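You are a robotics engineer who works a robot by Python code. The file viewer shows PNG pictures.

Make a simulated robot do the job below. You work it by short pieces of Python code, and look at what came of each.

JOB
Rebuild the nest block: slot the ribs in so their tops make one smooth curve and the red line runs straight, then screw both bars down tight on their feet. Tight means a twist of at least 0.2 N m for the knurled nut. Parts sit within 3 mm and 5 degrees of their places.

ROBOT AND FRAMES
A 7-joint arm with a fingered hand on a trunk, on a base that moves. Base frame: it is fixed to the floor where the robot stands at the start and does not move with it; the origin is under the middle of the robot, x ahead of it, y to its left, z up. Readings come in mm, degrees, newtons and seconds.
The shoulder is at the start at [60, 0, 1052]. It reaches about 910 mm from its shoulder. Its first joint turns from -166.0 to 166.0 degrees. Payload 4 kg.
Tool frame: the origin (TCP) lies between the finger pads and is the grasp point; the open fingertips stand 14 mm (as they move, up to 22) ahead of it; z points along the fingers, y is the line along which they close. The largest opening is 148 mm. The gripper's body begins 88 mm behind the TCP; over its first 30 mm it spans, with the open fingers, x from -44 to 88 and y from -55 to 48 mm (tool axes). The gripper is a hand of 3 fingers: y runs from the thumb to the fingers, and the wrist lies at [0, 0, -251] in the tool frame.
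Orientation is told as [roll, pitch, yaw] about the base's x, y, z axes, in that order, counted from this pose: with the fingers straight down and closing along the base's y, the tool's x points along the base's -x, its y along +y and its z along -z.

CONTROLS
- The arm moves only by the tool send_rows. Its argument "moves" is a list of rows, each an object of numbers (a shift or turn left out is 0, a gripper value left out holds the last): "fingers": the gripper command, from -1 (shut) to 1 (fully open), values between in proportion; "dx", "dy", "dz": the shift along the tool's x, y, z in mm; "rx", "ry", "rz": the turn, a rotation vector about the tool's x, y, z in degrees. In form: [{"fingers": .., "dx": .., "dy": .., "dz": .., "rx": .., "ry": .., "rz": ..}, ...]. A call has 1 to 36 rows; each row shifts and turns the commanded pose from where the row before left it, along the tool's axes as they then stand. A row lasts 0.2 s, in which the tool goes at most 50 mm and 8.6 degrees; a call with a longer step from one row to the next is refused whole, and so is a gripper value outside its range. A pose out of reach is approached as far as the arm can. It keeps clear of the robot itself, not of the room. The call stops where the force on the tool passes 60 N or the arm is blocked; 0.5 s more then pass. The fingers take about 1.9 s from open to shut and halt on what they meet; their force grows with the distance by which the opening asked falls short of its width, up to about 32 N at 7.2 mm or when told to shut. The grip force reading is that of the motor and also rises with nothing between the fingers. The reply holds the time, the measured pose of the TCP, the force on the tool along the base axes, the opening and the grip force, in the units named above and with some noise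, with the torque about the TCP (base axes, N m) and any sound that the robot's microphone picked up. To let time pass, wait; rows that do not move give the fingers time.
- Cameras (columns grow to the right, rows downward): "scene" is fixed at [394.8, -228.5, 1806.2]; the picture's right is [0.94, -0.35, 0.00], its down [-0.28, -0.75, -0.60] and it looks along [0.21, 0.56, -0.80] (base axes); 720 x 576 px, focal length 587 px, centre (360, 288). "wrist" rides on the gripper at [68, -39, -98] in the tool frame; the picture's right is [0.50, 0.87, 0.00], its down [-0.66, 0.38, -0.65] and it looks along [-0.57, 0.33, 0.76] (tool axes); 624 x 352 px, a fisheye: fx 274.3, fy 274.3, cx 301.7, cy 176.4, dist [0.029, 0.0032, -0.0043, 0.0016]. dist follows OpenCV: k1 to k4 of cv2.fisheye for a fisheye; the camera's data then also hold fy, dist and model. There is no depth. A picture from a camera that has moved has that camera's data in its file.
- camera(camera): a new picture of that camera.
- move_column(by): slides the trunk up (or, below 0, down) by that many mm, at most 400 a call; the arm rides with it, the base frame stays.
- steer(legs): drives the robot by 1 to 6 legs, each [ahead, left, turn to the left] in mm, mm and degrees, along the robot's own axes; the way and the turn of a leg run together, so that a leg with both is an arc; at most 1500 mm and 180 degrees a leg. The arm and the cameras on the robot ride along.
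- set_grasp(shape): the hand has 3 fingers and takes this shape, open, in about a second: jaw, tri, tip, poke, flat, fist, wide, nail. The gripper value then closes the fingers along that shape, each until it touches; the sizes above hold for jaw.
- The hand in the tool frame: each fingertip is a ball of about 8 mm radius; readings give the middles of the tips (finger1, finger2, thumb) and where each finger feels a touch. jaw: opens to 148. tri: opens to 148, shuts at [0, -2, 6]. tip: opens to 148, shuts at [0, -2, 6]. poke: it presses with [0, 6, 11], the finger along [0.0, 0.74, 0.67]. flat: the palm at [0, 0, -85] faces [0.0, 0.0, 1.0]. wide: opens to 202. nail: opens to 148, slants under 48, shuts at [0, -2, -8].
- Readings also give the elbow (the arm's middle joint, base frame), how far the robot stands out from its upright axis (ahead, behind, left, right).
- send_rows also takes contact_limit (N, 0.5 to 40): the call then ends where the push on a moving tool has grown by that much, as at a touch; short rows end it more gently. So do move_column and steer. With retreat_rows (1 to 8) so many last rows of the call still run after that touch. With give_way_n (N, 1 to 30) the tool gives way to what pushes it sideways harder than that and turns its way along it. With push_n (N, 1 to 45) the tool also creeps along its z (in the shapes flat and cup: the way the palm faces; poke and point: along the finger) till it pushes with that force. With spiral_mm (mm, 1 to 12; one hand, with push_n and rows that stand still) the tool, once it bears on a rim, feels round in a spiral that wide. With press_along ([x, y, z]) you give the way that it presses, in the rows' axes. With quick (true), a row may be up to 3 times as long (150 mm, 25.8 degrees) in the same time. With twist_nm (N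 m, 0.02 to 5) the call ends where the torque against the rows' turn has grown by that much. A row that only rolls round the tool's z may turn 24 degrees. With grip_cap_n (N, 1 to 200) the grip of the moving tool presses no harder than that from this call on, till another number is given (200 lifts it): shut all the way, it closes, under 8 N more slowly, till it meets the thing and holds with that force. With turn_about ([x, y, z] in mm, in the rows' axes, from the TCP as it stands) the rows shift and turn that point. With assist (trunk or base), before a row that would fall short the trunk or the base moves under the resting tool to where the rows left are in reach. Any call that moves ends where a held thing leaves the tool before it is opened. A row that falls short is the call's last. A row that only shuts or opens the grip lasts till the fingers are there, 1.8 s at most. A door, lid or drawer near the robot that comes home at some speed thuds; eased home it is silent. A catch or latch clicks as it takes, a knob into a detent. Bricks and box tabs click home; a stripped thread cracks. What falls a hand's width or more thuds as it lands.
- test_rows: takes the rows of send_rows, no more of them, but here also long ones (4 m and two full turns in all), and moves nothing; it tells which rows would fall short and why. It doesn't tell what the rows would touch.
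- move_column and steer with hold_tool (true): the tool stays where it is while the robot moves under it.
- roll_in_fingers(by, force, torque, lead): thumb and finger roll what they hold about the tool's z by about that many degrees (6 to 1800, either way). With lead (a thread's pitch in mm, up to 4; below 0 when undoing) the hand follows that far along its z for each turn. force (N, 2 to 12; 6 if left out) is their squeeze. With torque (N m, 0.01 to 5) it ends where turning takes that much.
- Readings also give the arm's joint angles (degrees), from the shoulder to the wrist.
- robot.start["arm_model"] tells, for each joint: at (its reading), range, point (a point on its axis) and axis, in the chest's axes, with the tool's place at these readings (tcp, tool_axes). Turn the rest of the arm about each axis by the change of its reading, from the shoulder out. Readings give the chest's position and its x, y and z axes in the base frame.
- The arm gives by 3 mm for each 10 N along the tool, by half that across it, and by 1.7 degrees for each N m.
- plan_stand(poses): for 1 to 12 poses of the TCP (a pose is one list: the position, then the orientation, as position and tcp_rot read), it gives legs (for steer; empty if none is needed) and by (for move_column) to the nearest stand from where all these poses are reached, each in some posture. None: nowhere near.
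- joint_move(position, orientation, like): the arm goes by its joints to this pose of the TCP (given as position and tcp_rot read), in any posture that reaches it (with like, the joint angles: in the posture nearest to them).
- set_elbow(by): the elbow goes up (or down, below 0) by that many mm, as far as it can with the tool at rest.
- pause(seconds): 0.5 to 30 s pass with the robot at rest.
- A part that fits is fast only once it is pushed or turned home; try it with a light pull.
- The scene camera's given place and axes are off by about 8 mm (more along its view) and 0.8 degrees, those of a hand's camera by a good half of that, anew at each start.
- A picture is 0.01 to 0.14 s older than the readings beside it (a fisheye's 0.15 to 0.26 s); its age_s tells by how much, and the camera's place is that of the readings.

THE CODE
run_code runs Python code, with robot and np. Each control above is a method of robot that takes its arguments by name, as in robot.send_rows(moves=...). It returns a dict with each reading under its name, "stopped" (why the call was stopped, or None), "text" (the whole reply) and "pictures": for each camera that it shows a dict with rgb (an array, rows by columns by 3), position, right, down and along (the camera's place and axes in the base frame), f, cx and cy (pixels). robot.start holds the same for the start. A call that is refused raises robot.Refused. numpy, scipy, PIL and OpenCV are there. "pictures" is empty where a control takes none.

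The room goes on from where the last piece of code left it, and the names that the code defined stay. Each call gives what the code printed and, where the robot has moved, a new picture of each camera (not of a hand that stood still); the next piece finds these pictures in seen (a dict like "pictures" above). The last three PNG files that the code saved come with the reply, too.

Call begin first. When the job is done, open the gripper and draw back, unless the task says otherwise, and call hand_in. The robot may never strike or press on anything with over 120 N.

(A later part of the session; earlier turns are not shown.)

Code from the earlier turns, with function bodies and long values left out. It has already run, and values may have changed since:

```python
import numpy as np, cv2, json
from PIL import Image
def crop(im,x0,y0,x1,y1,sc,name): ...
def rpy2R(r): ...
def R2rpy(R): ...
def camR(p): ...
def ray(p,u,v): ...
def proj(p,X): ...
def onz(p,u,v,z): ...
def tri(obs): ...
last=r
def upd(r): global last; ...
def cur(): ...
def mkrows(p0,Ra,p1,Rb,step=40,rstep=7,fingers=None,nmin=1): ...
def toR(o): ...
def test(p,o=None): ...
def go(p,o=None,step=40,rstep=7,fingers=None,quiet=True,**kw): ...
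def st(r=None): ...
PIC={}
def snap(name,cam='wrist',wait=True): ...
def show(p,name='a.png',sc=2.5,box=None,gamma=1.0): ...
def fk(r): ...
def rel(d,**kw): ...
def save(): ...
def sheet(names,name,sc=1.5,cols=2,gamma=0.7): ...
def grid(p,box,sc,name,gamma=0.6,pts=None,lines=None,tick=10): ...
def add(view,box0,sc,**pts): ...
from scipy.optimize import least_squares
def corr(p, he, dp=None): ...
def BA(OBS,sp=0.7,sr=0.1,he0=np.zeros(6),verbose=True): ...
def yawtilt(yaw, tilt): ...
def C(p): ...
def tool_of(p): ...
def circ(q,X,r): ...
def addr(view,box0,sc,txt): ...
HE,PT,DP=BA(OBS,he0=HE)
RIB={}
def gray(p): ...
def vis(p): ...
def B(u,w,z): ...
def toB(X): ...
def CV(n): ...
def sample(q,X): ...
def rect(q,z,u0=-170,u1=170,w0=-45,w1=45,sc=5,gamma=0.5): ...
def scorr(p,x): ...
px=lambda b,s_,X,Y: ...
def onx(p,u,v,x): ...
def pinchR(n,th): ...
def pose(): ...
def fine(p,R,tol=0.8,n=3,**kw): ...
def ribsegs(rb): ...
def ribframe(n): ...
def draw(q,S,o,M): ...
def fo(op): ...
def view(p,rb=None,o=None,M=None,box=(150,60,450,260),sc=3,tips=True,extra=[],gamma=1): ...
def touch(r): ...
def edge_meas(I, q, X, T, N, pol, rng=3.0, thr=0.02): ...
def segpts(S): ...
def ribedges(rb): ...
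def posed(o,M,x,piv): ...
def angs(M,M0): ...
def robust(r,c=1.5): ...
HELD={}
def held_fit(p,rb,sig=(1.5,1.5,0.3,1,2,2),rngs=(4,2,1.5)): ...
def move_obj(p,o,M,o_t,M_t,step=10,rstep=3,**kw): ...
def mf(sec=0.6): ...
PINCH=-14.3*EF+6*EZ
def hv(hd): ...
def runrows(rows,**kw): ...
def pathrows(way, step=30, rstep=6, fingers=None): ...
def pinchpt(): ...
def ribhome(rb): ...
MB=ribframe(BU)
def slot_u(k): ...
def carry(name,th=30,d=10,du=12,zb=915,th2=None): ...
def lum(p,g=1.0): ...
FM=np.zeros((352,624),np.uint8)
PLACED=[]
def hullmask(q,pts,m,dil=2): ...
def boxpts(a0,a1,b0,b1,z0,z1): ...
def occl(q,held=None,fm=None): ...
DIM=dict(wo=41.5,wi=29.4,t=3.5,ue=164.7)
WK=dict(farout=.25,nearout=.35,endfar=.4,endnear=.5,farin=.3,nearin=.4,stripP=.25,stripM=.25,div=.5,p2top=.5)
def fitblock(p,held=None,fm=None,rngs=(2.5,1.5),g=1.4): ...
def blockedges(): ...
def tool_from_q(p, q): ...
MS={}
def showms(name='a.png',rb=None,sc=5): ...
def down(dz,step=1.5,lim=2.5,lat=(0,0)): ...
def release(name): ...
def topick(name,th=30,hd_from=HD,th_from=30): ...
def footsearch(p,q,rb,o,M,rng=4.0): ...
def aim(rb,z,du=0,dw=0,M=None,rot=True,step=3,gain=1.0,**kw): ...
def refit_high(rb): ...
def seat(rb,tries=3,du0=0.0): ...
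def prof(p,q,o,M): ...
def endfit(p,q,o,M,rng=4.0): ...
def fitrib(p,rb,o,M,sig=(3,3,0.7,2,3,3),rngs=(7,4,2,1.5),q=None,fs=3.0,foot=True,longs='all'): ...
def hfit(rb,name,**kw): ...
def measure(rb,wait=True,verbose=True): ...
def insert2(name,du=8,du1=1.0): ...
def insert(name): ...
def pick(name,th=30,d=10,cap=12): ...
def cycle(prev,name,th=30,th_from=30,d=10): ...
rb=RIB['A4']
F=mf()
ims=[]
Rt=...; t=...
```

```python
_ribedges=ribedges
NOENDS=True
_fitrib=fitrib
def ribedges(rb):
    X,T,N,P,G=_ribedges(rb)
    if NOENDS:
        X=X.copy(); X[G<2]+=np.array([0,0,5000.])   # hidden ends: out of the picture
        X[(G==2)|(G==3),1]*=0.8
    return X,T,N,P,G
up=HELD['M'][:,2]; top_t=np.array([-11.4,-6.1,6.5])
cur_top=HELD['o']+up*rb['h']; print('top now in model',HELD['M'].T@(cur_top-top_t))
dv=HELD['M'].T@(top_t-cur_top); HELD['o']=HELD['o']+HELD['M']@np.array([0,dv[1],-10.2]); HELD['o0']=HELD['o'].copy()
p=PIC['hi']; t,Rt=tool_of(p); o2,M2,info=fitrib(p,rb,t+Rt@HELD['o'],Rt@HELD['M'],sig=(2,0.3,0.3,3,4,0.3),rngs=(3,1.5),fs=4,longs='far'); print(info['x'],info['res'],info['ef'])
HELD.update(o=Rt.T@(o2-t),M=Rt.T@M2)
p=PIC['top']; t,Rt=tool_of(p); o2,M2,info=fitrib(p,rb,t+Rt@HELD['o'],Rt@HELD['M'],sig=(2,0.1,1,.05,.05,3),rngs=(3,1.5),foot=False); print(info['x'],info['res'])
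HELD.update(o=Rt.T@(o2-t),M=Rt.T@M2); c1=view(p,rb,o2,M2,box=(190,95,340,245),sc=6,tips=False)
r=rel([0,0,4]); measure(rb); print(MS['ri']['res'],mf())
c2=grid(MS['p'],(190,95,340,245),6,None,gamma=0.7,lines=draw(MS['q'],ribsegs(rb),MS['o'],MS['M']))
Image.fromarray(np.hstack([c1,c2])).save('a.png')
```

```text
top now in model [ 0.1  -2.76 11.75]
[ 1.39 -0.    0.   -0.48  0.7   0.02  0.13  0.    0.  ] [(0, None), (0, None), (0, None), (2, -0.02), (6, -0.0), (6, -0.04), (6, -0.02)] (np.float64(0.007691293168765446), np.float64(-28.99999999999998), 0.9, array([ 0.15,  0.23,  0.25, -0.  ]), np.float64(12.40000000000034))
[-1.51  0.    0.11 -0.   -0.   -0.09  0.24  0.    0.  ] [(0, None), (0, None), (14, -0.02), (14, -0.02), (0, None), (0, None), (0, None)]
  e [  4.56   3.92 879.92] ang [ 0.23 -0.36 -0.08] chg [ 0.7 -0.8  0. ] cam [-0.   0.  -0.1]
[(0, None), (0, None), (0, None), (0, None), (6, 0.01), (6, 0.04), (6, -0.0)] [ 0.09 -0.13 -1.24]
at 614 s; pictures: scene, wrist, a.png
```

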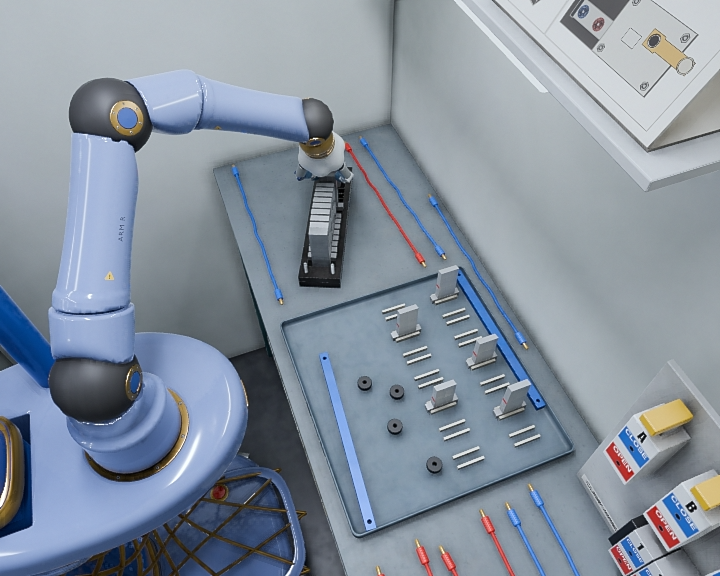

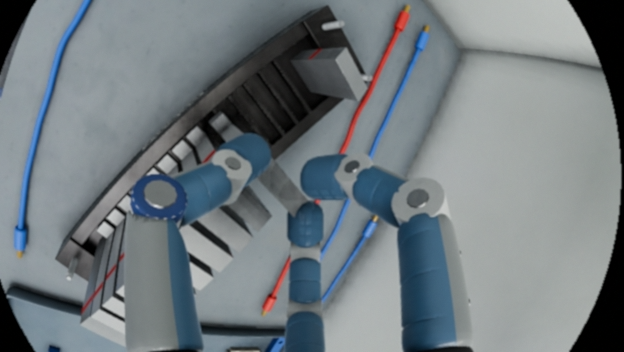

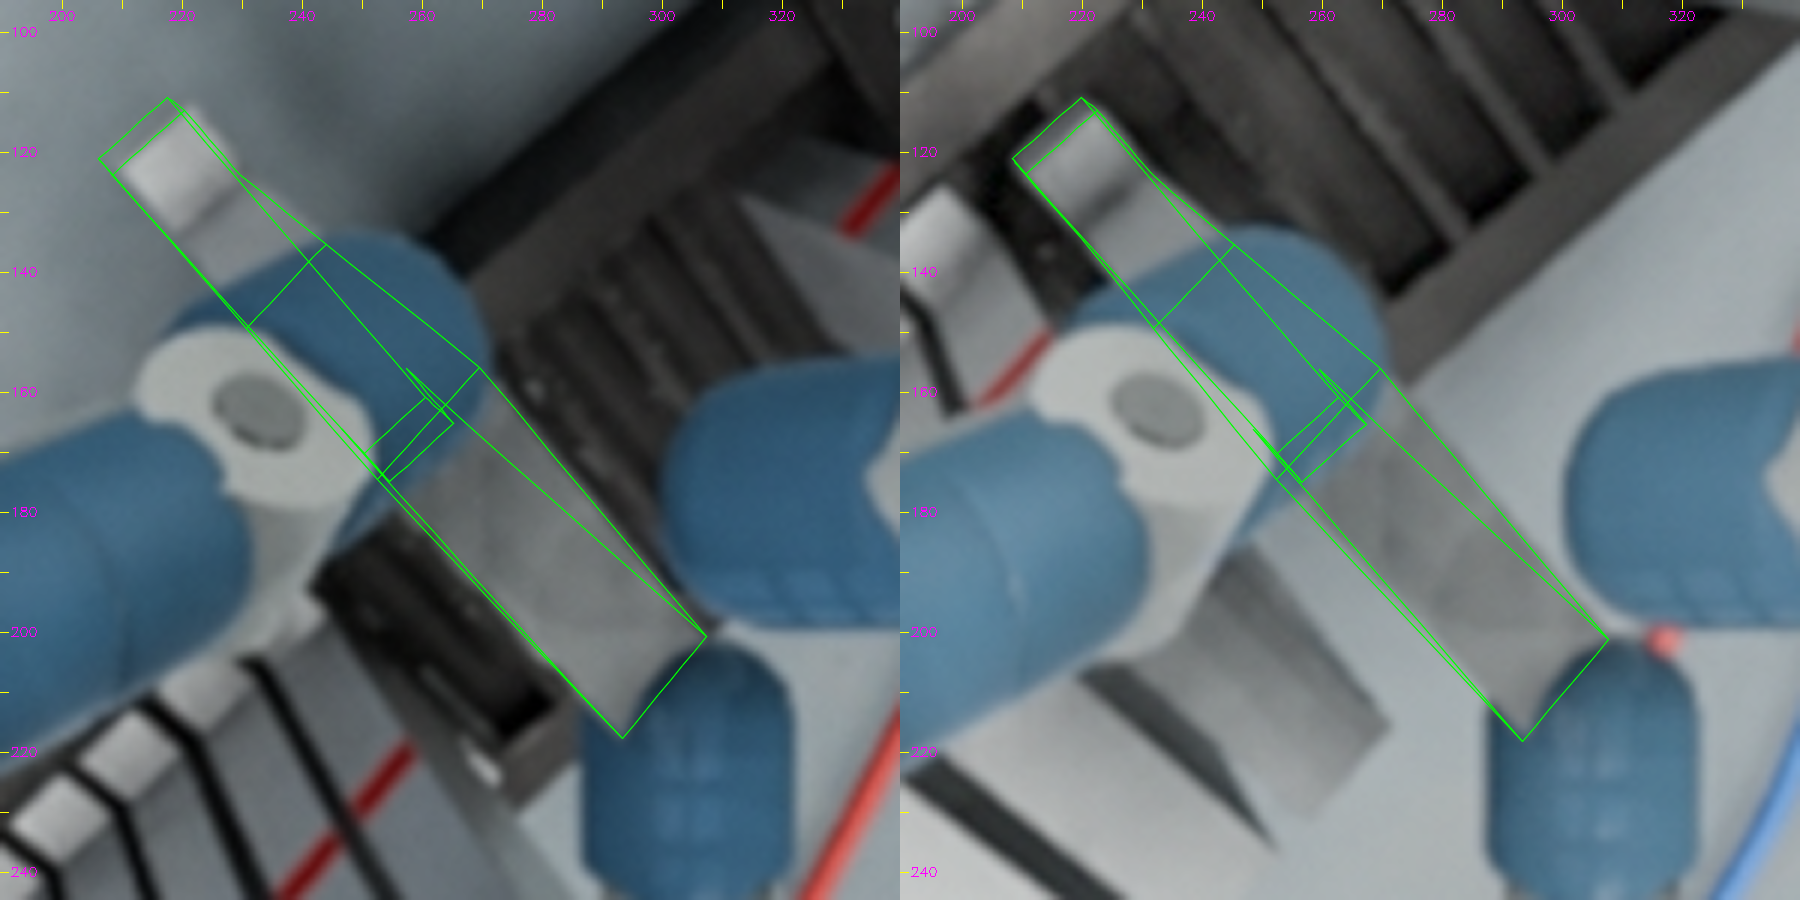

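```python
r=aim(rb,882.5,0.5,0,rot=False,step=2,contact_limit=2.5); print(r['stopped']); measure(rb)
ok=seat(rb); print(ok); showms('a.png',rb,4)
```

```text
None
  e [  0.13  -0.34 881.7 ] ang [ 0.43 -0.19 -0.01] chg [0.1 0.1 0. ] cam [-1.8  0.7  0.1]
  e [ -0.    -1.95 877.86] ang [-0.62  0.18 -0.12] chg [-1.   0.4  0. ] cam [ 0.3  0.8 -0.1]
  down1 True [-0.34  0.23 -0.44]
  on the rim, lifting
  e [ -0.25  -0.49 880.69] ang [-0.5   0.03 -0.17] chg [ 0.2 -0.2  0. ] cam [-0.   0.7 -1.2]
  e [  0.17   0.   873.48] ang [-0.13 -0.46 -0.09] chg [ 0.2 -0.4  0. ] cam [-0.2 -0.6  0.6]
  down1 False [ 0.12 -0.16 -1.32]
  e [ -0.08   0.23 868.22] ang [-0.16  0.36 -0.13] chg [0.  0.8 0. ] cam [-0.2  0.8 -0.7]
  down2 False [-0.55  0.16  0.21]
True
at 623 s; pictures: scene, wrist, a.png
```

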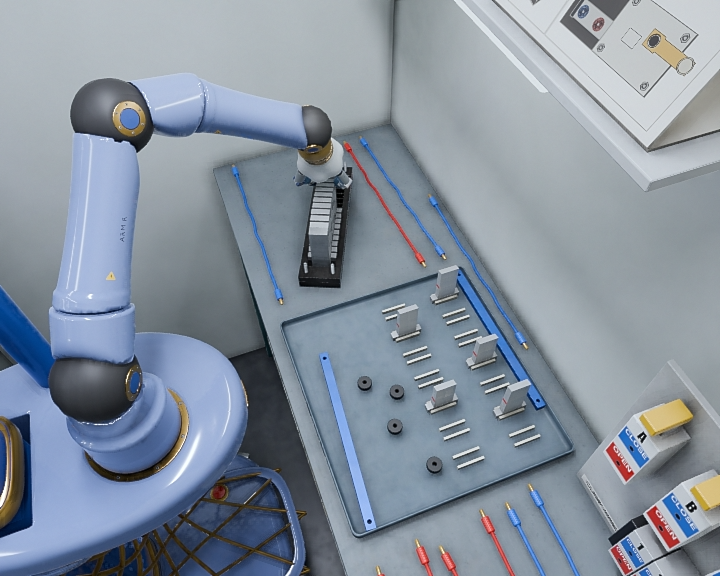

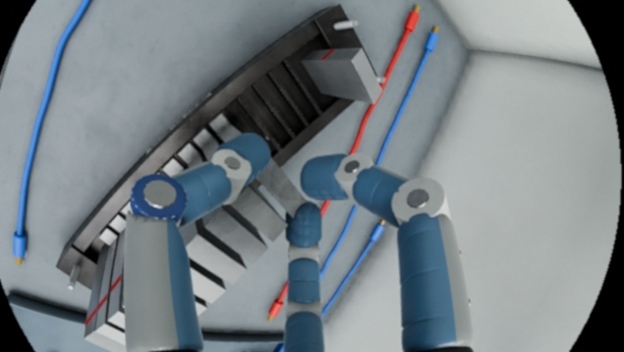

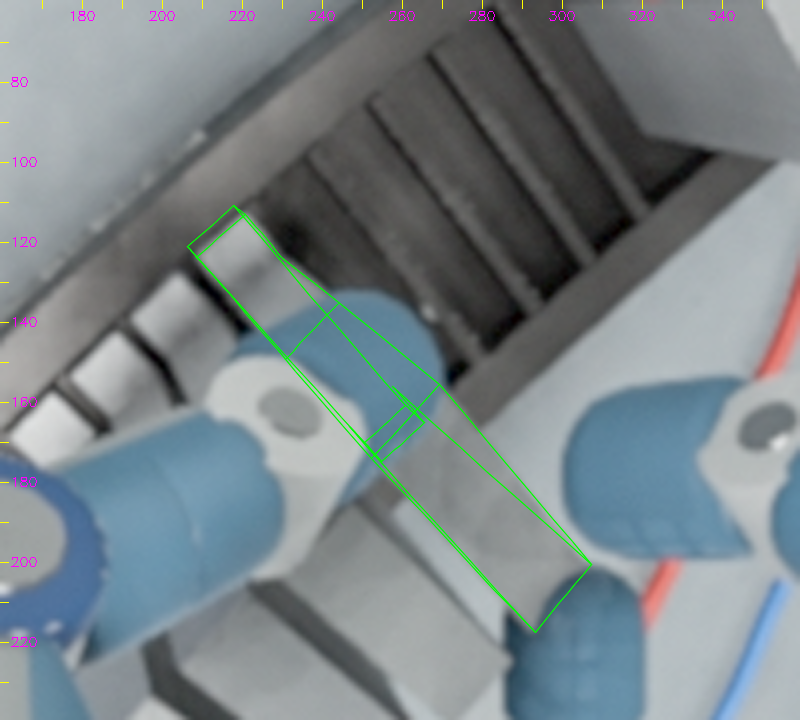

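```python
NOENDS=False
def pick(name,th=30,d=10,cap=12):
    rb=RIB[name]; o,M0=ribhome(rb); R=pinchR(rb['n'],th)
    P=np.array([rb['x'],rb['y'],rb['top']-d])-R@PINCH
    t,Rt,p=fine(P+[0,0,28],R,tol=1.2,n=2)
    r=upd(robot.send_rows(moves=mkrows(t,Rt,P,R,step=7),contact_limit=4))
    if r['stopped']: print('STOPPED on the way down',r['stopped']); return False
    t,Rt,p=fine(P,R,tol=0.9,n=2,contact_limit=4); print('at grip',t-P)
    for op in [48,42,36,29]: r=upd(robot.send_rows(moves=[{'fingers':fo(op)}],grip_cap_n=cap))
    p=snap('gr'+name); print(last['opening'],last['gripper_force'],last['fingertips'],touch(last))
    t0,_=tool_of(p)
    if last['gripper_force']<8: print('weak grip'); return False
    t,Rt=cur(); r=upd(robot.send_rows(moves=mkrows(t,Rt,t+[0,0,20]-1.0*rb['n'],Rt,step=2),contact_limit=5))
    F=mf(); p=snap('pk'+name,wait=False); t,Rt=tool_of(p)
    if r['stopped']: print('lift stopped',r['stopped'],F,t-t0); return False
    o1,M1=posed(o+t-t0+[0,0,1.4],M0,np.array([2.3,0,0,0,1,0]),np.array([0,0,rb['h']-10]))
    o2,M2,info=fitrib(p,rb,o1,M1,sig=(2,2,0.7,0.3,0.3,3),rngs=(6,3,1.5),foot=False)
    HELD.update(o=Rt.T@(o2-t),M=Rt.T@M2,name=name); HELD['o0']=HELD['o'].copy(); HELD['Mpick']=HELD['M'].copy()
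    print('held',o2-o,angs(M2,M0),'F',F,info['x'][:3],[r[0] for r in info['res']])
    Image.fromarray(view(p,rb,o2,M2,box=(190,100,340,240),sc=4,tips=False)).save('b.png')
    if min(r[0] for r in info['res'][:2])<4: print('top ends not seen: slipped?'); return False
    return F[2]<-0.4
print(cycle('A4','B6',th=16))
```

```text
at grip [-0.29 -0.22  0.42]
34.8 12.0 [[6.9, 5.1, -0.7], [-21.9, 15.8, 5.9], [-0.5, -24.8, 4.7]] ['mean force: [-0.73, 0.04, -0.42]', 'touch: [-, [-19.4, 10.9, 5.3], [-1.3, -21.4, 4.8]]']
held [-0.69 -0.27 21.11] [-0.01  1.05 -1.51] F [ 0.45 -0.19 -1.37] [0.38 0.3  0.06] [6, 6, 14, 14, 0, 0, 0]
  hi [ 20.56  -3.52 993.75] [-0.6   1.29 -1.65] chg [-0.47 -0.14 -0.04] [6, 6, 3, 3, 6, 6, 6] 12.2
  top [ 22.23 -69.82 896.31] [-0.25  0.18  1.43] chg [0.   0.   1.58] [6, 6, 12, 11, 0, 0, 0] 12.1
  e [ 10.95   0.65 898.4 ] ang [-0.04  1.17  0.38] chg [-0.2  1.  -0. ] cam [-0.5  0.5 -0.6]
  e [ -0.62  -0.05 886.24] ang [-0.25  0.33 -0.22] chg [-0.1  0.2 -0. ] cam [ 0.6 -1.  -1.2]
  e [  1.06   0.11 880.9 ] ang [ 0.02  0.28 -0.16] chg [ 0.1  0.  -0. ] cam [-0.   0.1 -0. ]
  e [  0.26  -1.11 879.38] ang [-0.16  0.35 -0.15] chg [-0.1 -0.1 -0. ] cam [-0.9  0.1  0.4]
  e [ -0.22   0.17 881.64] ang [-0.11  0.26 -0.15] chg [ 0.1 -0.  -0. ] cam [-0.6 -0.3 -0.4]
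  e [ -0.1    0.22 873.6 ] ang [-0.32  0.17 -0.17] chg [-0.2 -0.  -0. ] cam [-0.2  0.1 -0.6]
  down1 False [-0.41  0.26 -1.32]
  e [ -0.47   0.08 868.69] ang [-0.08  0.11 -0.14] chg [ 0.1 -0.1 -0. ] cam [ 0.   0.8 -0.1]
  down2 True [ 0.33 -0.16 -0.31]
in-hand change since pick [-0.76  0.89  1.53]
True
at 670 s; pictures: scene, wrist, c.png, b.png, a.png
```

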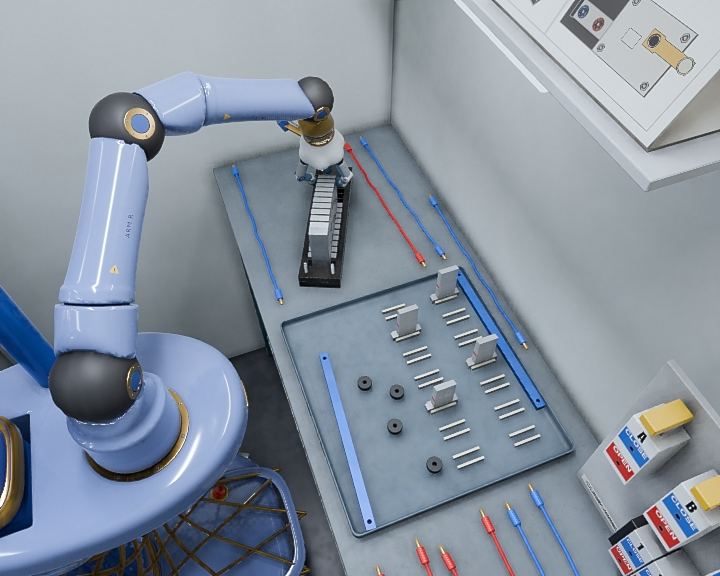

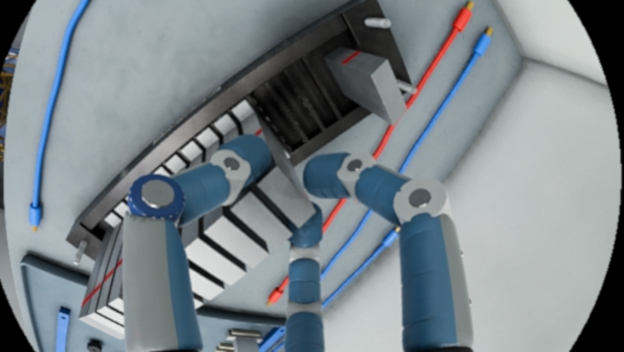

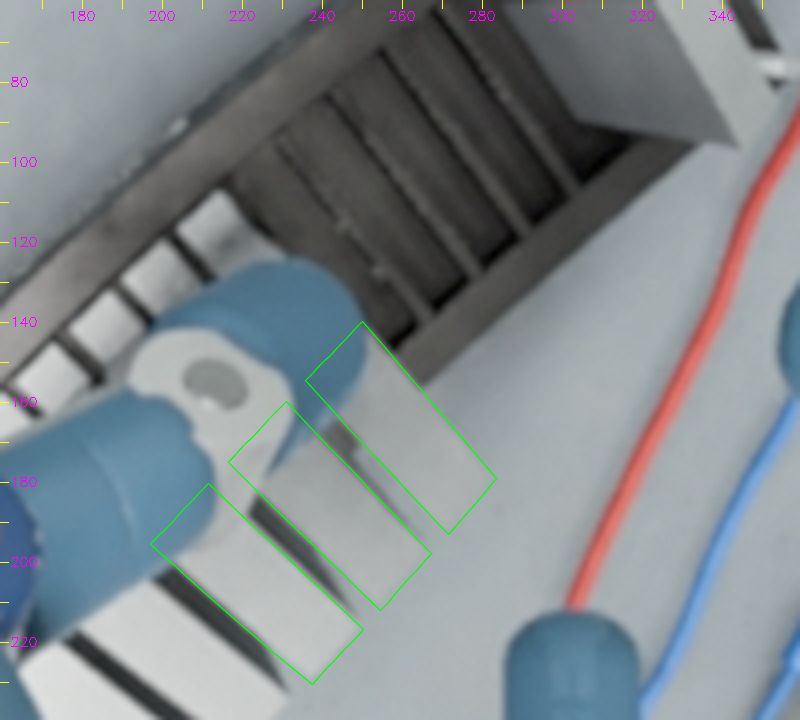

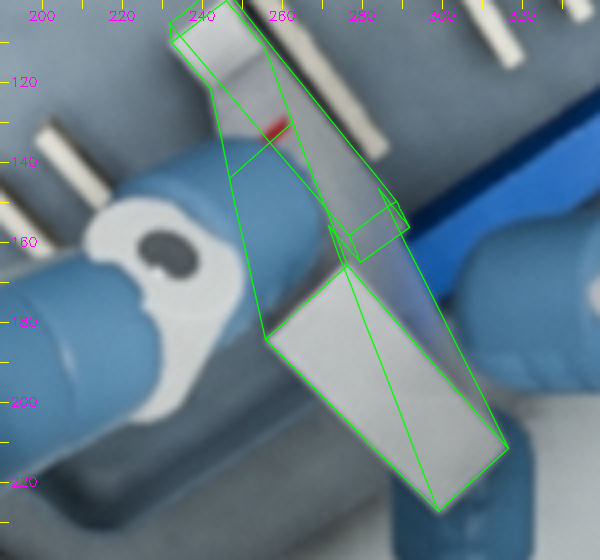

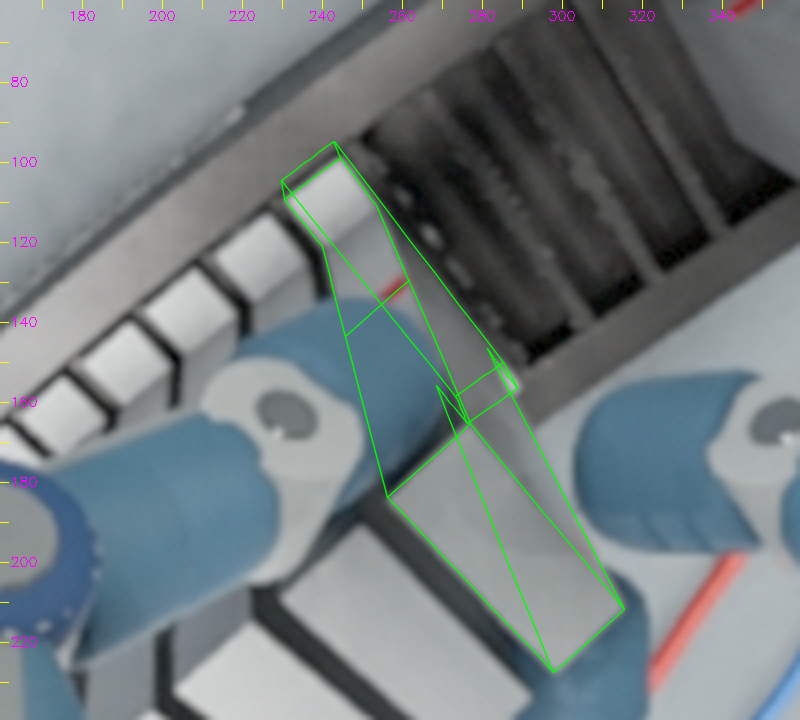

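```python
print(MS['bi']['res'])
HIST=[]
_meas2=measure
def measure(rb,wait=True,verbose=True):
    out=_meas2(rb,wait,verbose); HIST.append(dict(MS,name=HELD['name'],placed=list(PLACED))); return out
print(cycle('B6','B1',th=25,th_from=16))
for h in HIST[-4:]: print(h['bi']['res'])
grid(MS['p'],(150,20,450,220),5,'b.png',gamma=0.6,pts=MS['bi']['pts'])
```

```text
{np.str_('div'): (6, 0.08), np.str_('end1'): (9, 0.27), np.str_('farin'): (12, 0.08), np.str_('farout'): (7, 0.06), np.str_('nearin'): (12, 0.15), np.str_('nearout'): (27, -0.01), np.str_('stripM'): (8, 0.01), np.str_('stripP'): (6, 0.3)}
at grip [0.57 0.57 0.31]
34.7 12.3 [[8.2, 4.0, -1.5], [-22.2, 15.1, 5.5], [0.3, -25.9, 6.4]] ['mean force: [-0.15, -0.19, 0.17]', 'touch: [-, [-18.6, 10.7, 5.8], [-2.2, -21.6, 5.6]]']
held [-2.5   0.53 21.93] [-0.02  1.02 -0.55] F [-0.23  0.19 -0.85] [ 0.3  -0.45 -0.1 ] [6, 6, 14, 14, 0, 0, 0]
  hi [ 20.26  -3.88 995.6 ] [ 0.23  0.63 -0.68] chg [ 0.36  0.41 -0.06] [6, 6, 3, 1, 6, 6, 6] 11.9
  top [ 18.17 -68.1  900.7 ] [0.13 0.35 0.35] chg [-0.    0.    0.28] [6, 6, 14, 5, 0, 0, 0] 12.3
top doubtful
in-hand change since pick [0.36 0.41 0.22]
False
at 701 s; pictures: scene, wrist, c.png, a.png, b.png
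```

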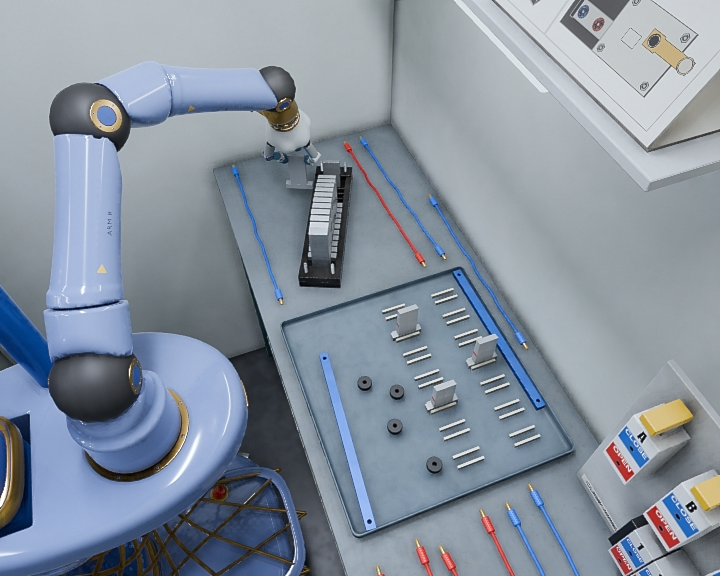

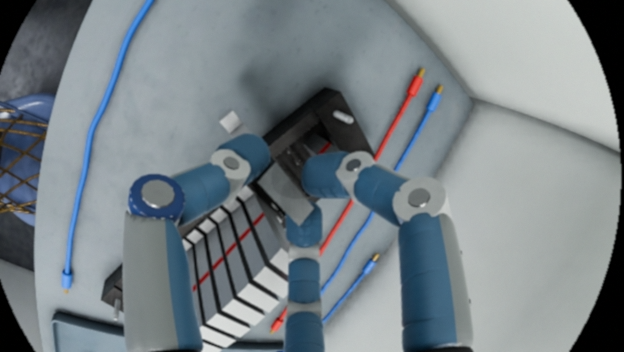

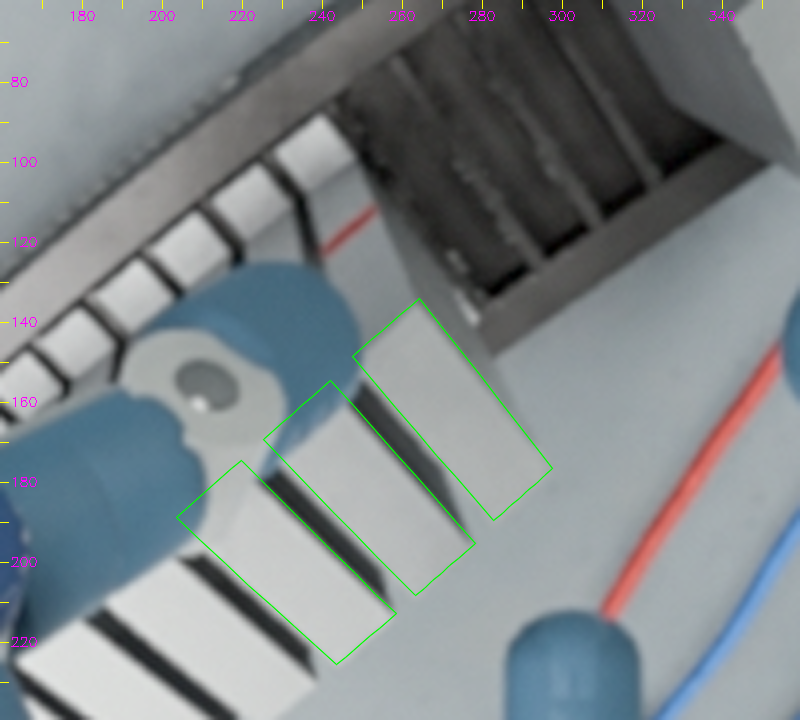

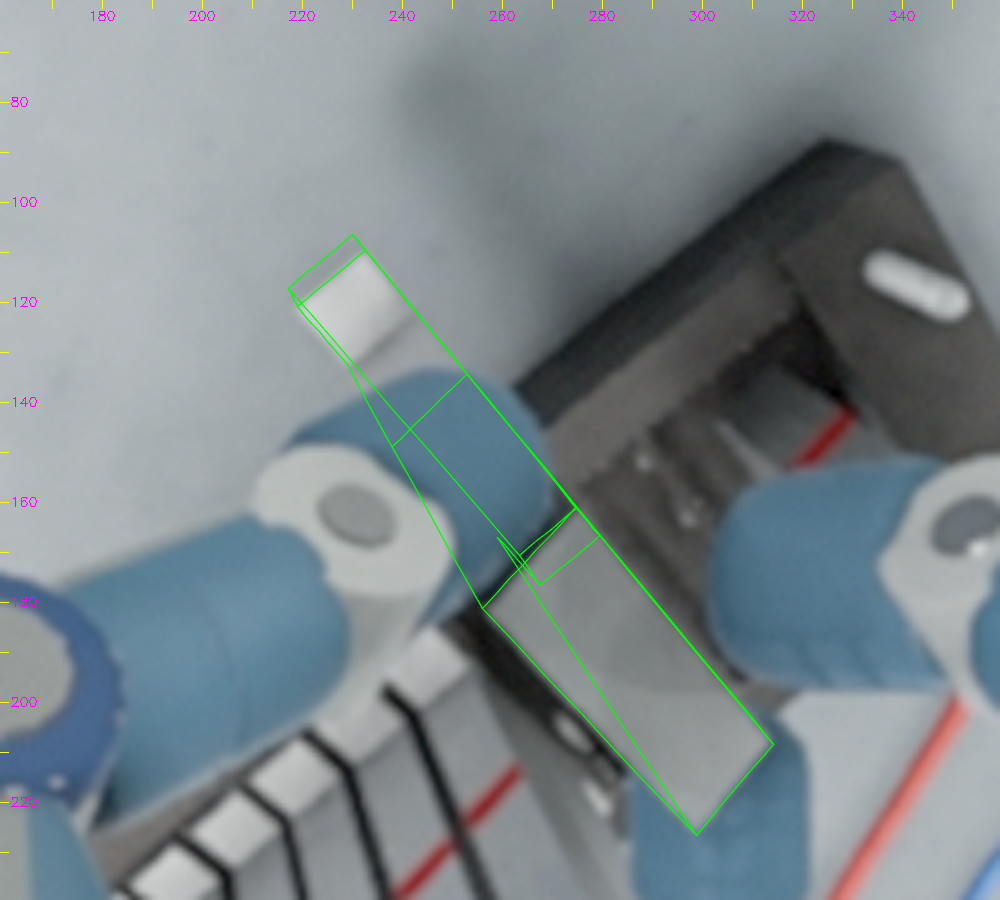

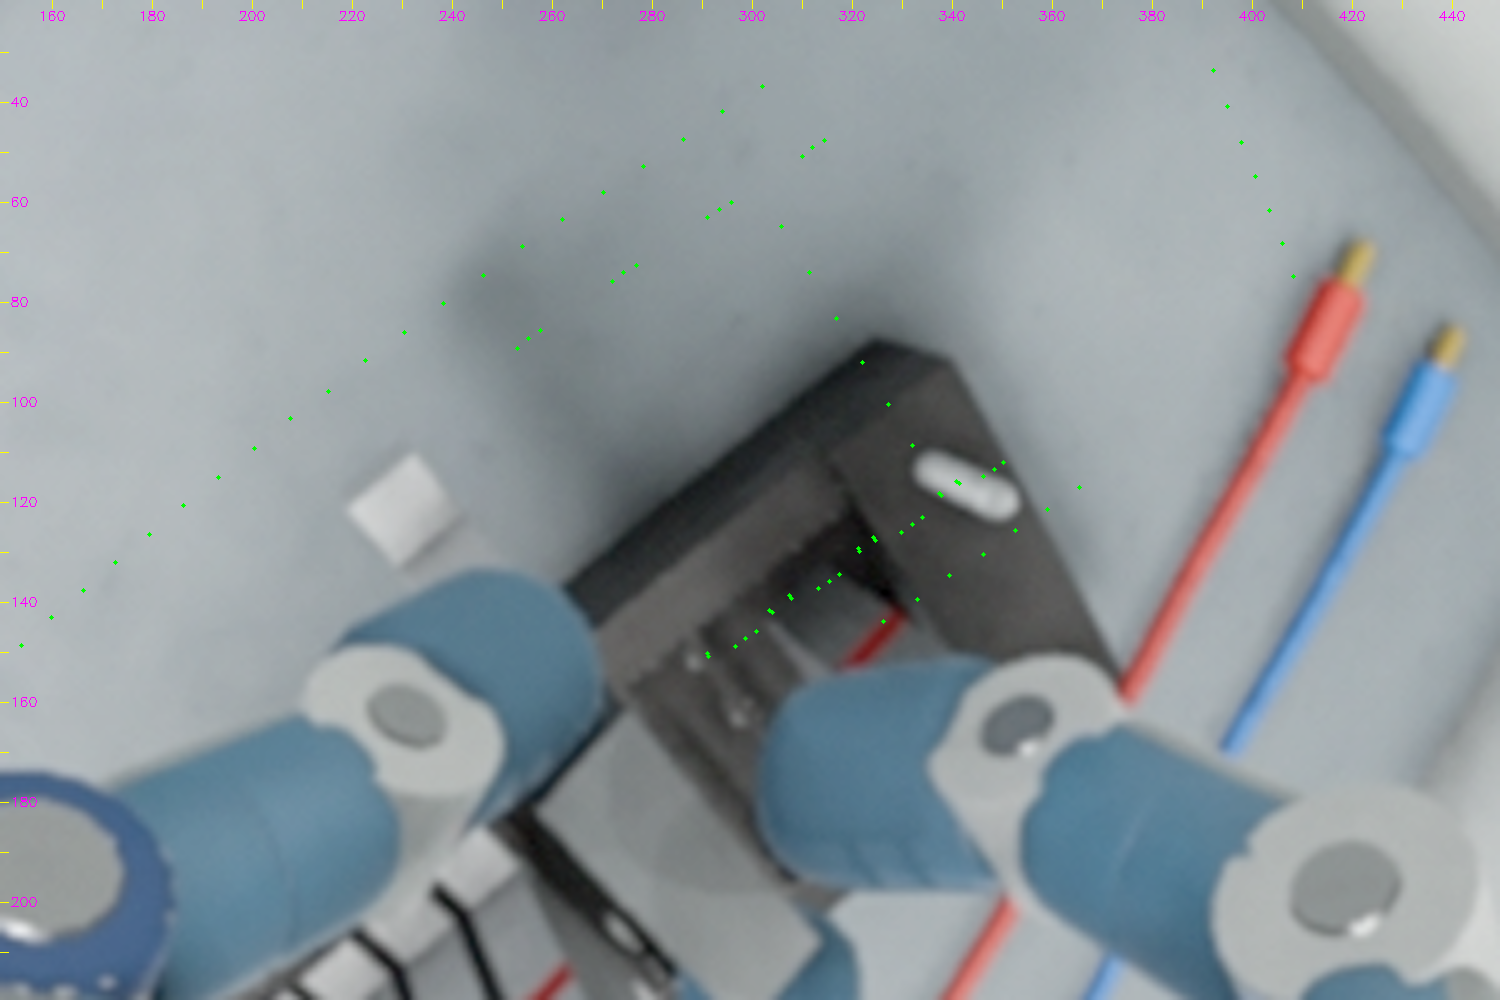

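```python
rb=RIB['B1']; print(insert2('B1'))
for h in HIST[-4:]: print({str(k):v for k,v in h['bi']['res'].items()})
grid(MS['p'],(150,20,450,220),4,'b.png',gamma=0.6,pts=MS['bi']['pts'])
```

```text
e [ 14.74   0.5  895.7 ] ang [-0.22  0.11  0.23] chg [-0.3  0.1 -0. ] cam [-0.6  0.4 -0.3]
  e [  0.91  -1.91 884.49] ang [-0.22  0.38 -0.23] chg [0.  0.3 0. ] cam [ 0.5 -0.9  0.2]
  e [  0.26  -0.82 882.44] ang [-0.1   0.28 -0.26] chg [ 0.  -0.1  0. ] cam [-0.4  0.3 -1. ]
  e [  0.43  -0.17 880.29] ang [-0.47  0.15 -0.26] chg [-0.4 -0.1  0. ] cam [-0.3  0.1 -0.5]
  e [ -0.64   0.   882.42] ang [-0.55  0.16 -0.25] chg [-0. -0.  0.] cam [-1.1 -0.2 -0.2]
  e [ -0.36   0.09 881.58] ang [-0.54  0.13 -0.22] chg [ 0. -0.  0.] cam [-0.9  0.3 -0.3]
  e [  0.05  -0.01 875.39] ang [-0.43  0.19 -0.23] chg [-0.  0.  0.] cam [-0.2  0.8 -0.6]
  down1 False [ 0.26  0.18 -0.98]
  e [ -0.1    0.2  870.27] ang [-0.31  0.21 -0.18] chg [0.1 0.  0. ] cam [-1.1 -0.1 -0. ]
  down2 True [-0.5   0.35 -0.3 ]
True
{'div': (6, 0.2), 'end1': (9, 0.01), 'farin': (9, -0.01), 'farout': (8, -0.03), 'nearin': (10, 0.11), 'nearout': (29, -0.02), 'stripM': (4, 0.4), 'stripP': (4, 0.22)}
{'div': (6, 0.07), 'end1': (9, 0.13), 'farin': (9, 0.03), 'farout': (8, -0.03), 'nearin': (9, 0.18), 'nearout': (28, -0.01), 'stripM': (4, 0.49), 'stripP': (4, 0.17)}
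{'div': (6, 0.27), 'end1': (9, -0.03), 'farin': (9, 0.0), 'farout': (7, -0.08), 'nearin': (9, 0.13), 'nearout': (26, -0.01), 'stripM': (6, 0.14), 'stripP': (4, 0.29)}
{'div': (5, 0.15), 'end1': (9, 0.15), 'farin': (9, 0.02), 'farout': (5, -0.06), 'nearin': (9, 0.13), 'nearout': (27, 0.02), 'stripM': (4, -0.12), 'stripP': (4, 0.06)}
at 716 s; pictures: scene, wrist, a.png, b.png
```

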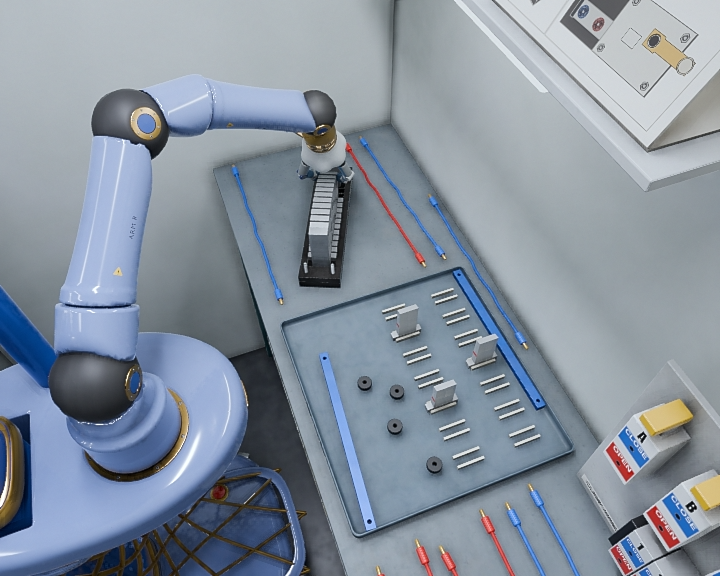

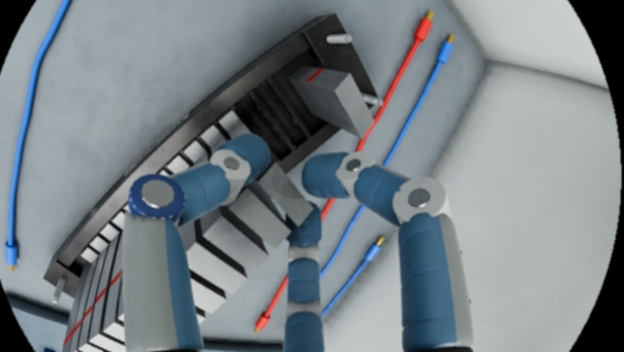

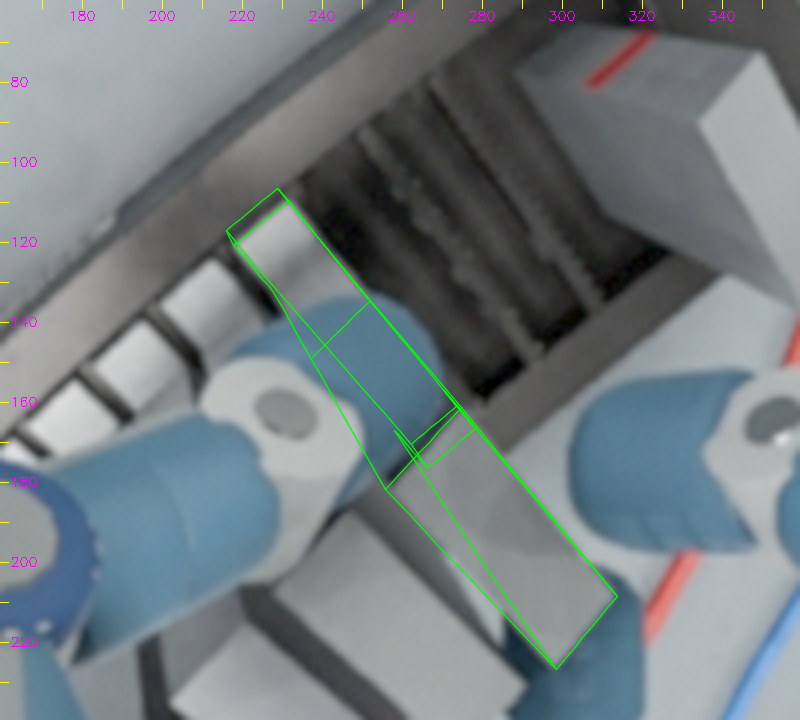

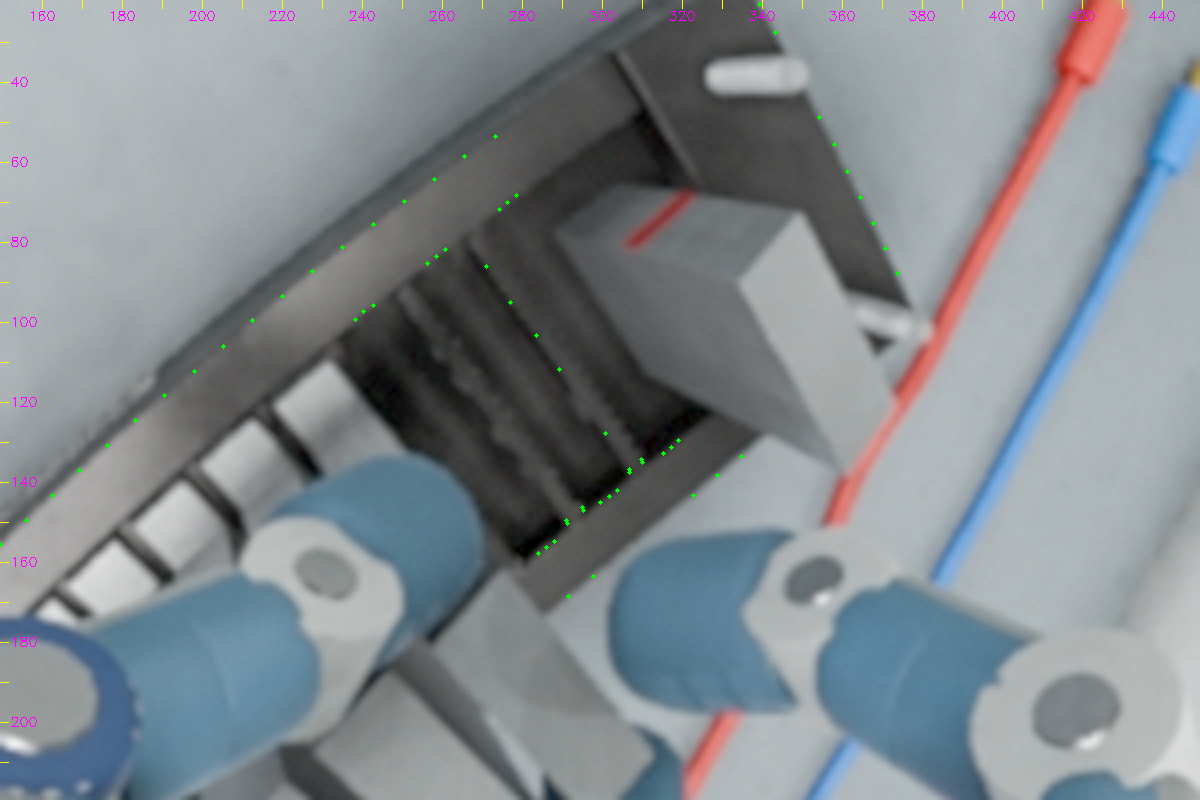

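```python
DIM.update(p2i=110.2,p2o=126.2)
_be2=blockedges
def blockedges():
    X,T,N,P,K=_be2(); keep=K!='p2top'; X,T,N,P,K=X[keep],T[keep],N[keep],P[keep],K[keep]
    S=[((DIM['p2i'],-16,939.7),(DIM['p2i'],10,939.7),(-1,0,0),1,8),((DIM['p2o'],-16,934),(DIM['p2o'],2,934),(1,0,0),1,6)]; KK=['p2top','p2out']
    for n in PLACED:
        u=slot_u(RIB[n]['slot'])
        S+=[((u-6,-27.5,881),(u-6,-23,881),(-1,0,0),1,2),((u+6,-27.5,881),(u+6,-23,881),(1,0,0),1,2)]; KK+=['footM','footP']
    x,t,n,p,g=segpts(S)
    return np.r_[X,x],np.r_[T,t],np.r_[N,n],np.r_[P,p],np.r_[K,np.array(KK)[g]]
WK.update(p2top=.5,p2out=.5,footM=.7,footP=.7)
def fitblock(p,held=None,fm=None,rngs=(2.5,1.5),g=1.4,skip=()):
    I=lum(p,g); X,T,N,P,K=blockedges(); O=B(0,0,0); Xw=O+X@MB.T; x=np.zeros(6); sig=np.array([.7,.7,.5,.08,.08,.15])
    q=C(p); m_=occl(q,held,fm); uv=np.round(proj(q,Xw)).astype(int); cu=toB(q['position'])[0]
    m2=(FM if fm is None else fm).copy()
    if held is not None:
        rb_,o,M=held
        for b in(boxpts(-6,6,-18,18,0,rb_['h']+2),boxpts(-6,6,-29,29,0,12)): hullmask(q,o+b@M.T,m2)
    vis=(uv[:,0]>60)&(uv[:,0]<560)&(uv[:,1]>3)&(uv[:,1]<348); own=np.isin(K,['p2top','p2out','footM','footP'])
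    vis[vis]=np.where(own[vis],m2[uv[vis,1],uv[vis,0]],m_[uv[vis,1],uv[vis,0]])==0
    vis&=~((K=='div')&(X[:,0]<cu+18)); vis&=np.abs(X[:,0]-cu)<135
    Xw,X,T,N,P,K=Xw[vis],X[vis],T[vis],N[vis],P[vis],K[vis]; sg=np.array([WK[k]*(1000 if k in skip else 1) for k in K])*np.sqrt(1+((X[:,0]-cu)/70)**2)
    for rng in rngs:
        q=corr(p,HE,x); m,n,ok,stg=edge_meas(I,q,Xw,T@MB.T,N@MB.T,P,rng=rng,thr=0.012)
        f=lambda x:np.r_[robust(np.sum((proj(corr(p,HE,x),Xw)-m)*n,1)/sg)[ok],x/sig]
        sol=least_squares(f,x); x=sol.x
    q=corr(p,HE,x); res=np.sum((proj(q,Xw)-m)*n,1)
    return q,dict(x=x,d=MB.T@x[:3],res={str(k):(int(np.sum(ok&(K==k))),round(float(np.median(res[ok&(K==k)])),2)) for k in sorted(set(K[ok]))},pts=m[ok])
for h in HIST[-5:]:
    q,bi=fitblock(h['p'],(rb,h['o'],h['M']),skip=('p2top','p2out','footM','footP')); q2,b2=fitblock(h['p'],(rb,h['o'],h['M']),skip=('div','stripM','stripP'))
    print(bi['d'],b2['d'],{k:bi['res'].get(k) for k in('p2top','p2out','footM','footP','end1')})
```

```text
[-0.25  0.1  -0.49] [ 0.09  0.14 -0.7 ] {'p2top': (8, -0.21), 'p2out': (6, 0.62), 'footM': (8, -0.78), 'footP': (9, 0.54), 'end1': (9, 0.05)}
[-1.11 -0.23 -0.25] [-0.84 -0.19 -0.55] {'p2top': (8, -0.08), 'p2out': (5, 0.58), 'footM': (8, -0.83), 'footP': (8, 0.68), 'end1': (9, 0.0)}
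[-0.91  0.33 -0.26] [-0.51  0.35 -0.51] {'p2top': (8, -0.31), 'p2out': (5, 0.78), 'footM': (8, -0.81), 'footP': (10, 0.71), 'end1': (9, 0.13)}
[-0.19  0.82 -0.6 ] [ 0.06  0.86 -0.86] {'p2top': (8, -0.01), 'p2out': (5, 0.55), 'footM': (8, -0.75), 'footP': (8, 0.65), 'end1': (9, -0.03)}
[-1.17 -0.09  0.07] [-0.72 -0.06 -0.25] {'p2top': (8, -0.3), 'p2out': (5, 0.73), 'footM': (6, -0.86), 'footP': (9, 0.68), 'end1': (9, 0.19)}
at 716 s; pictures: none, as the robot has not moved
```

```python
DIM.update(p2i=110.1,p2o=125.85)
_be3=blockedges
def blockedges():
    X,T,N,P,K=_be3(); X[(K=='footM')|(K=='footP'),0]-=0.5; return X,T,N,P,K
def insert2(name,du=14,du1=1.0):
    rb=RIB[name]
    r=aim(rb,897,du,0,step=8,contact_limit=3)
    if r['stopped']: print(r['stopped']); return False
    measure(rb); r=aim(rb,884.5,du1,step=4,contact_limit=3)
    if r['stopped']: print(r['stopped']); return False
    measure(rb); ok=seat(rb); showms('a.png',rb,4); return ok
def insert(name):
    rb=RIB[name]; du={12:12,13:6}[rb['slot']]
    info=hfit(rb,'hi',sig=(2,2,0.3,2,4,1),rngs=(5,3,1.5),fs=4.5,longs='far')
    if min(r[0] for r in info['res'][4:])<3 or np.abs(angs(MS['M'],MB)).max()>5: showms('a.png',rb); print('fit doubtful'); return False
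    r=aim(rb,975,du,-70,step=16,contact_limit=3); hfit(rb,'mid',sig=(1,1,0.3,.05,.05,.05),rngs=(2,),foot=False,longs='far')
    r=aim(rb,900,du,-68,step=16,contact_limit=3)
    if r['stopped']: print(r['stopped']); return False
    info=hfit(rb,'top',sig=(2,2,0.3,.05,.05,3),rngs=(4,2,1.5),foot=False); showms('b.png',rb,4)
    if max(r[0] for r in info['res'][2:4])<10: print('top doubtful'); return False
    return insert2(name,du)
def cycle(prev,name,th=30,th_from=30,d=10,du=12):
    ok=release(prev) and topick(name,th=th,th_from=th_from) and pick(name,th=th,d=d)
    if ok: ok=carry(name,th=th,d=d,du=du) and insert(name)
    print('in-hand change since pick',angs(HELD['M'],HELD['Mpick'])); return ok
print(cycle('B1','A2',th=30,th_from=25))
```

```text
go [657.3 682.9 995.6] err [-0.1  3.3  0.2] 0.1
at grip [-0.82  0.76 -1.06]
32.2 11.9 [[6.2, 4.0, -0.8], [-21.4, 16.5, 5.5], [0.2, -25.0, 5.9]] ['mean force: [-0.53, -0.39, -0.19]', 'touch: [-, [-18.4, 11.9, 5.9], [-2.6, -19.9, 5.9]]']
held [-0.02  0.31 20.64] [ 0.03  0.98 -1.41] F [ 0.    0.29 -1.29] [ 1.57 -0.08  0.02] [6, 6, 14, 11, 0, 0, 0]
  hi [ 14.06  -0.92 995.66] [ 0.26  0.66 -1.06] chg [0.06 0.13 0.56] [6, 6, 3, 1, 6, 6, 6] 12.0
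  mid [ 10.47 -67.63 974.38] [ 0.29  0.14 -0.07] chg [ 0. -0.  0.] [6, 6, 3, 1, 0, 0, 0] 12.2
  top [ 14.28 -69.92 900.87] [0.04 0.19 1.37] chg [ 0.   -0.    1.05] [6, 6, 14, 3, 0, 0, 0] 12.3
  e [ 10.81  -0.8  895.27] ang [0.43 0.47 0.16] chg [0.5 0.7 0. ] cam [-0.4  0.4 -0.4]
  e [  0.49   0.84 884.4 ] ang [ 0.09 -0.   -0.32] chg [0.1 0.  0. ] cam [-1.   1.1 -0.8]
  e [ -0.03   0.   882.87] ang [ 0.05  0.03 -0.3 ] chg [ 0.1 -0.   0. ] cam [-0.5  0.1 -0.5]
  e [  0.38  -0.05 882.07] ang [ 0.05  0.05 -0.3 ] chg [0.  0.1 0. ] cam [-1.   0.4 -0.9]
  e [  0.38  -0.02 880.86] ang [ 0.09  0.04 -0.29] chg [ 0. -0.  0.] cam [ 0.6  0.1 -0.6]
  e [ -0.08   0.6  874.28] ang [-0.2 -0.  -0.3] chg [-0.3  0.   0. ] cam [1.3 0.2 0.4]
  down1 False [-0.31  0.08 -1.06]
  e [ -0.39   1.13 869.  ] ang [ 0.6  -0.2  -0.22] chg [ 0.7 -0.3 -0. ] cam [-0.6  0.7 -0.5]
  down2 True [-0.52  0.43  1.11]
in-hand change since pick [1.15 0.65 1.62]
True
at 762 s; pictures: scene, wrist, c.png, b.png, a.png
```

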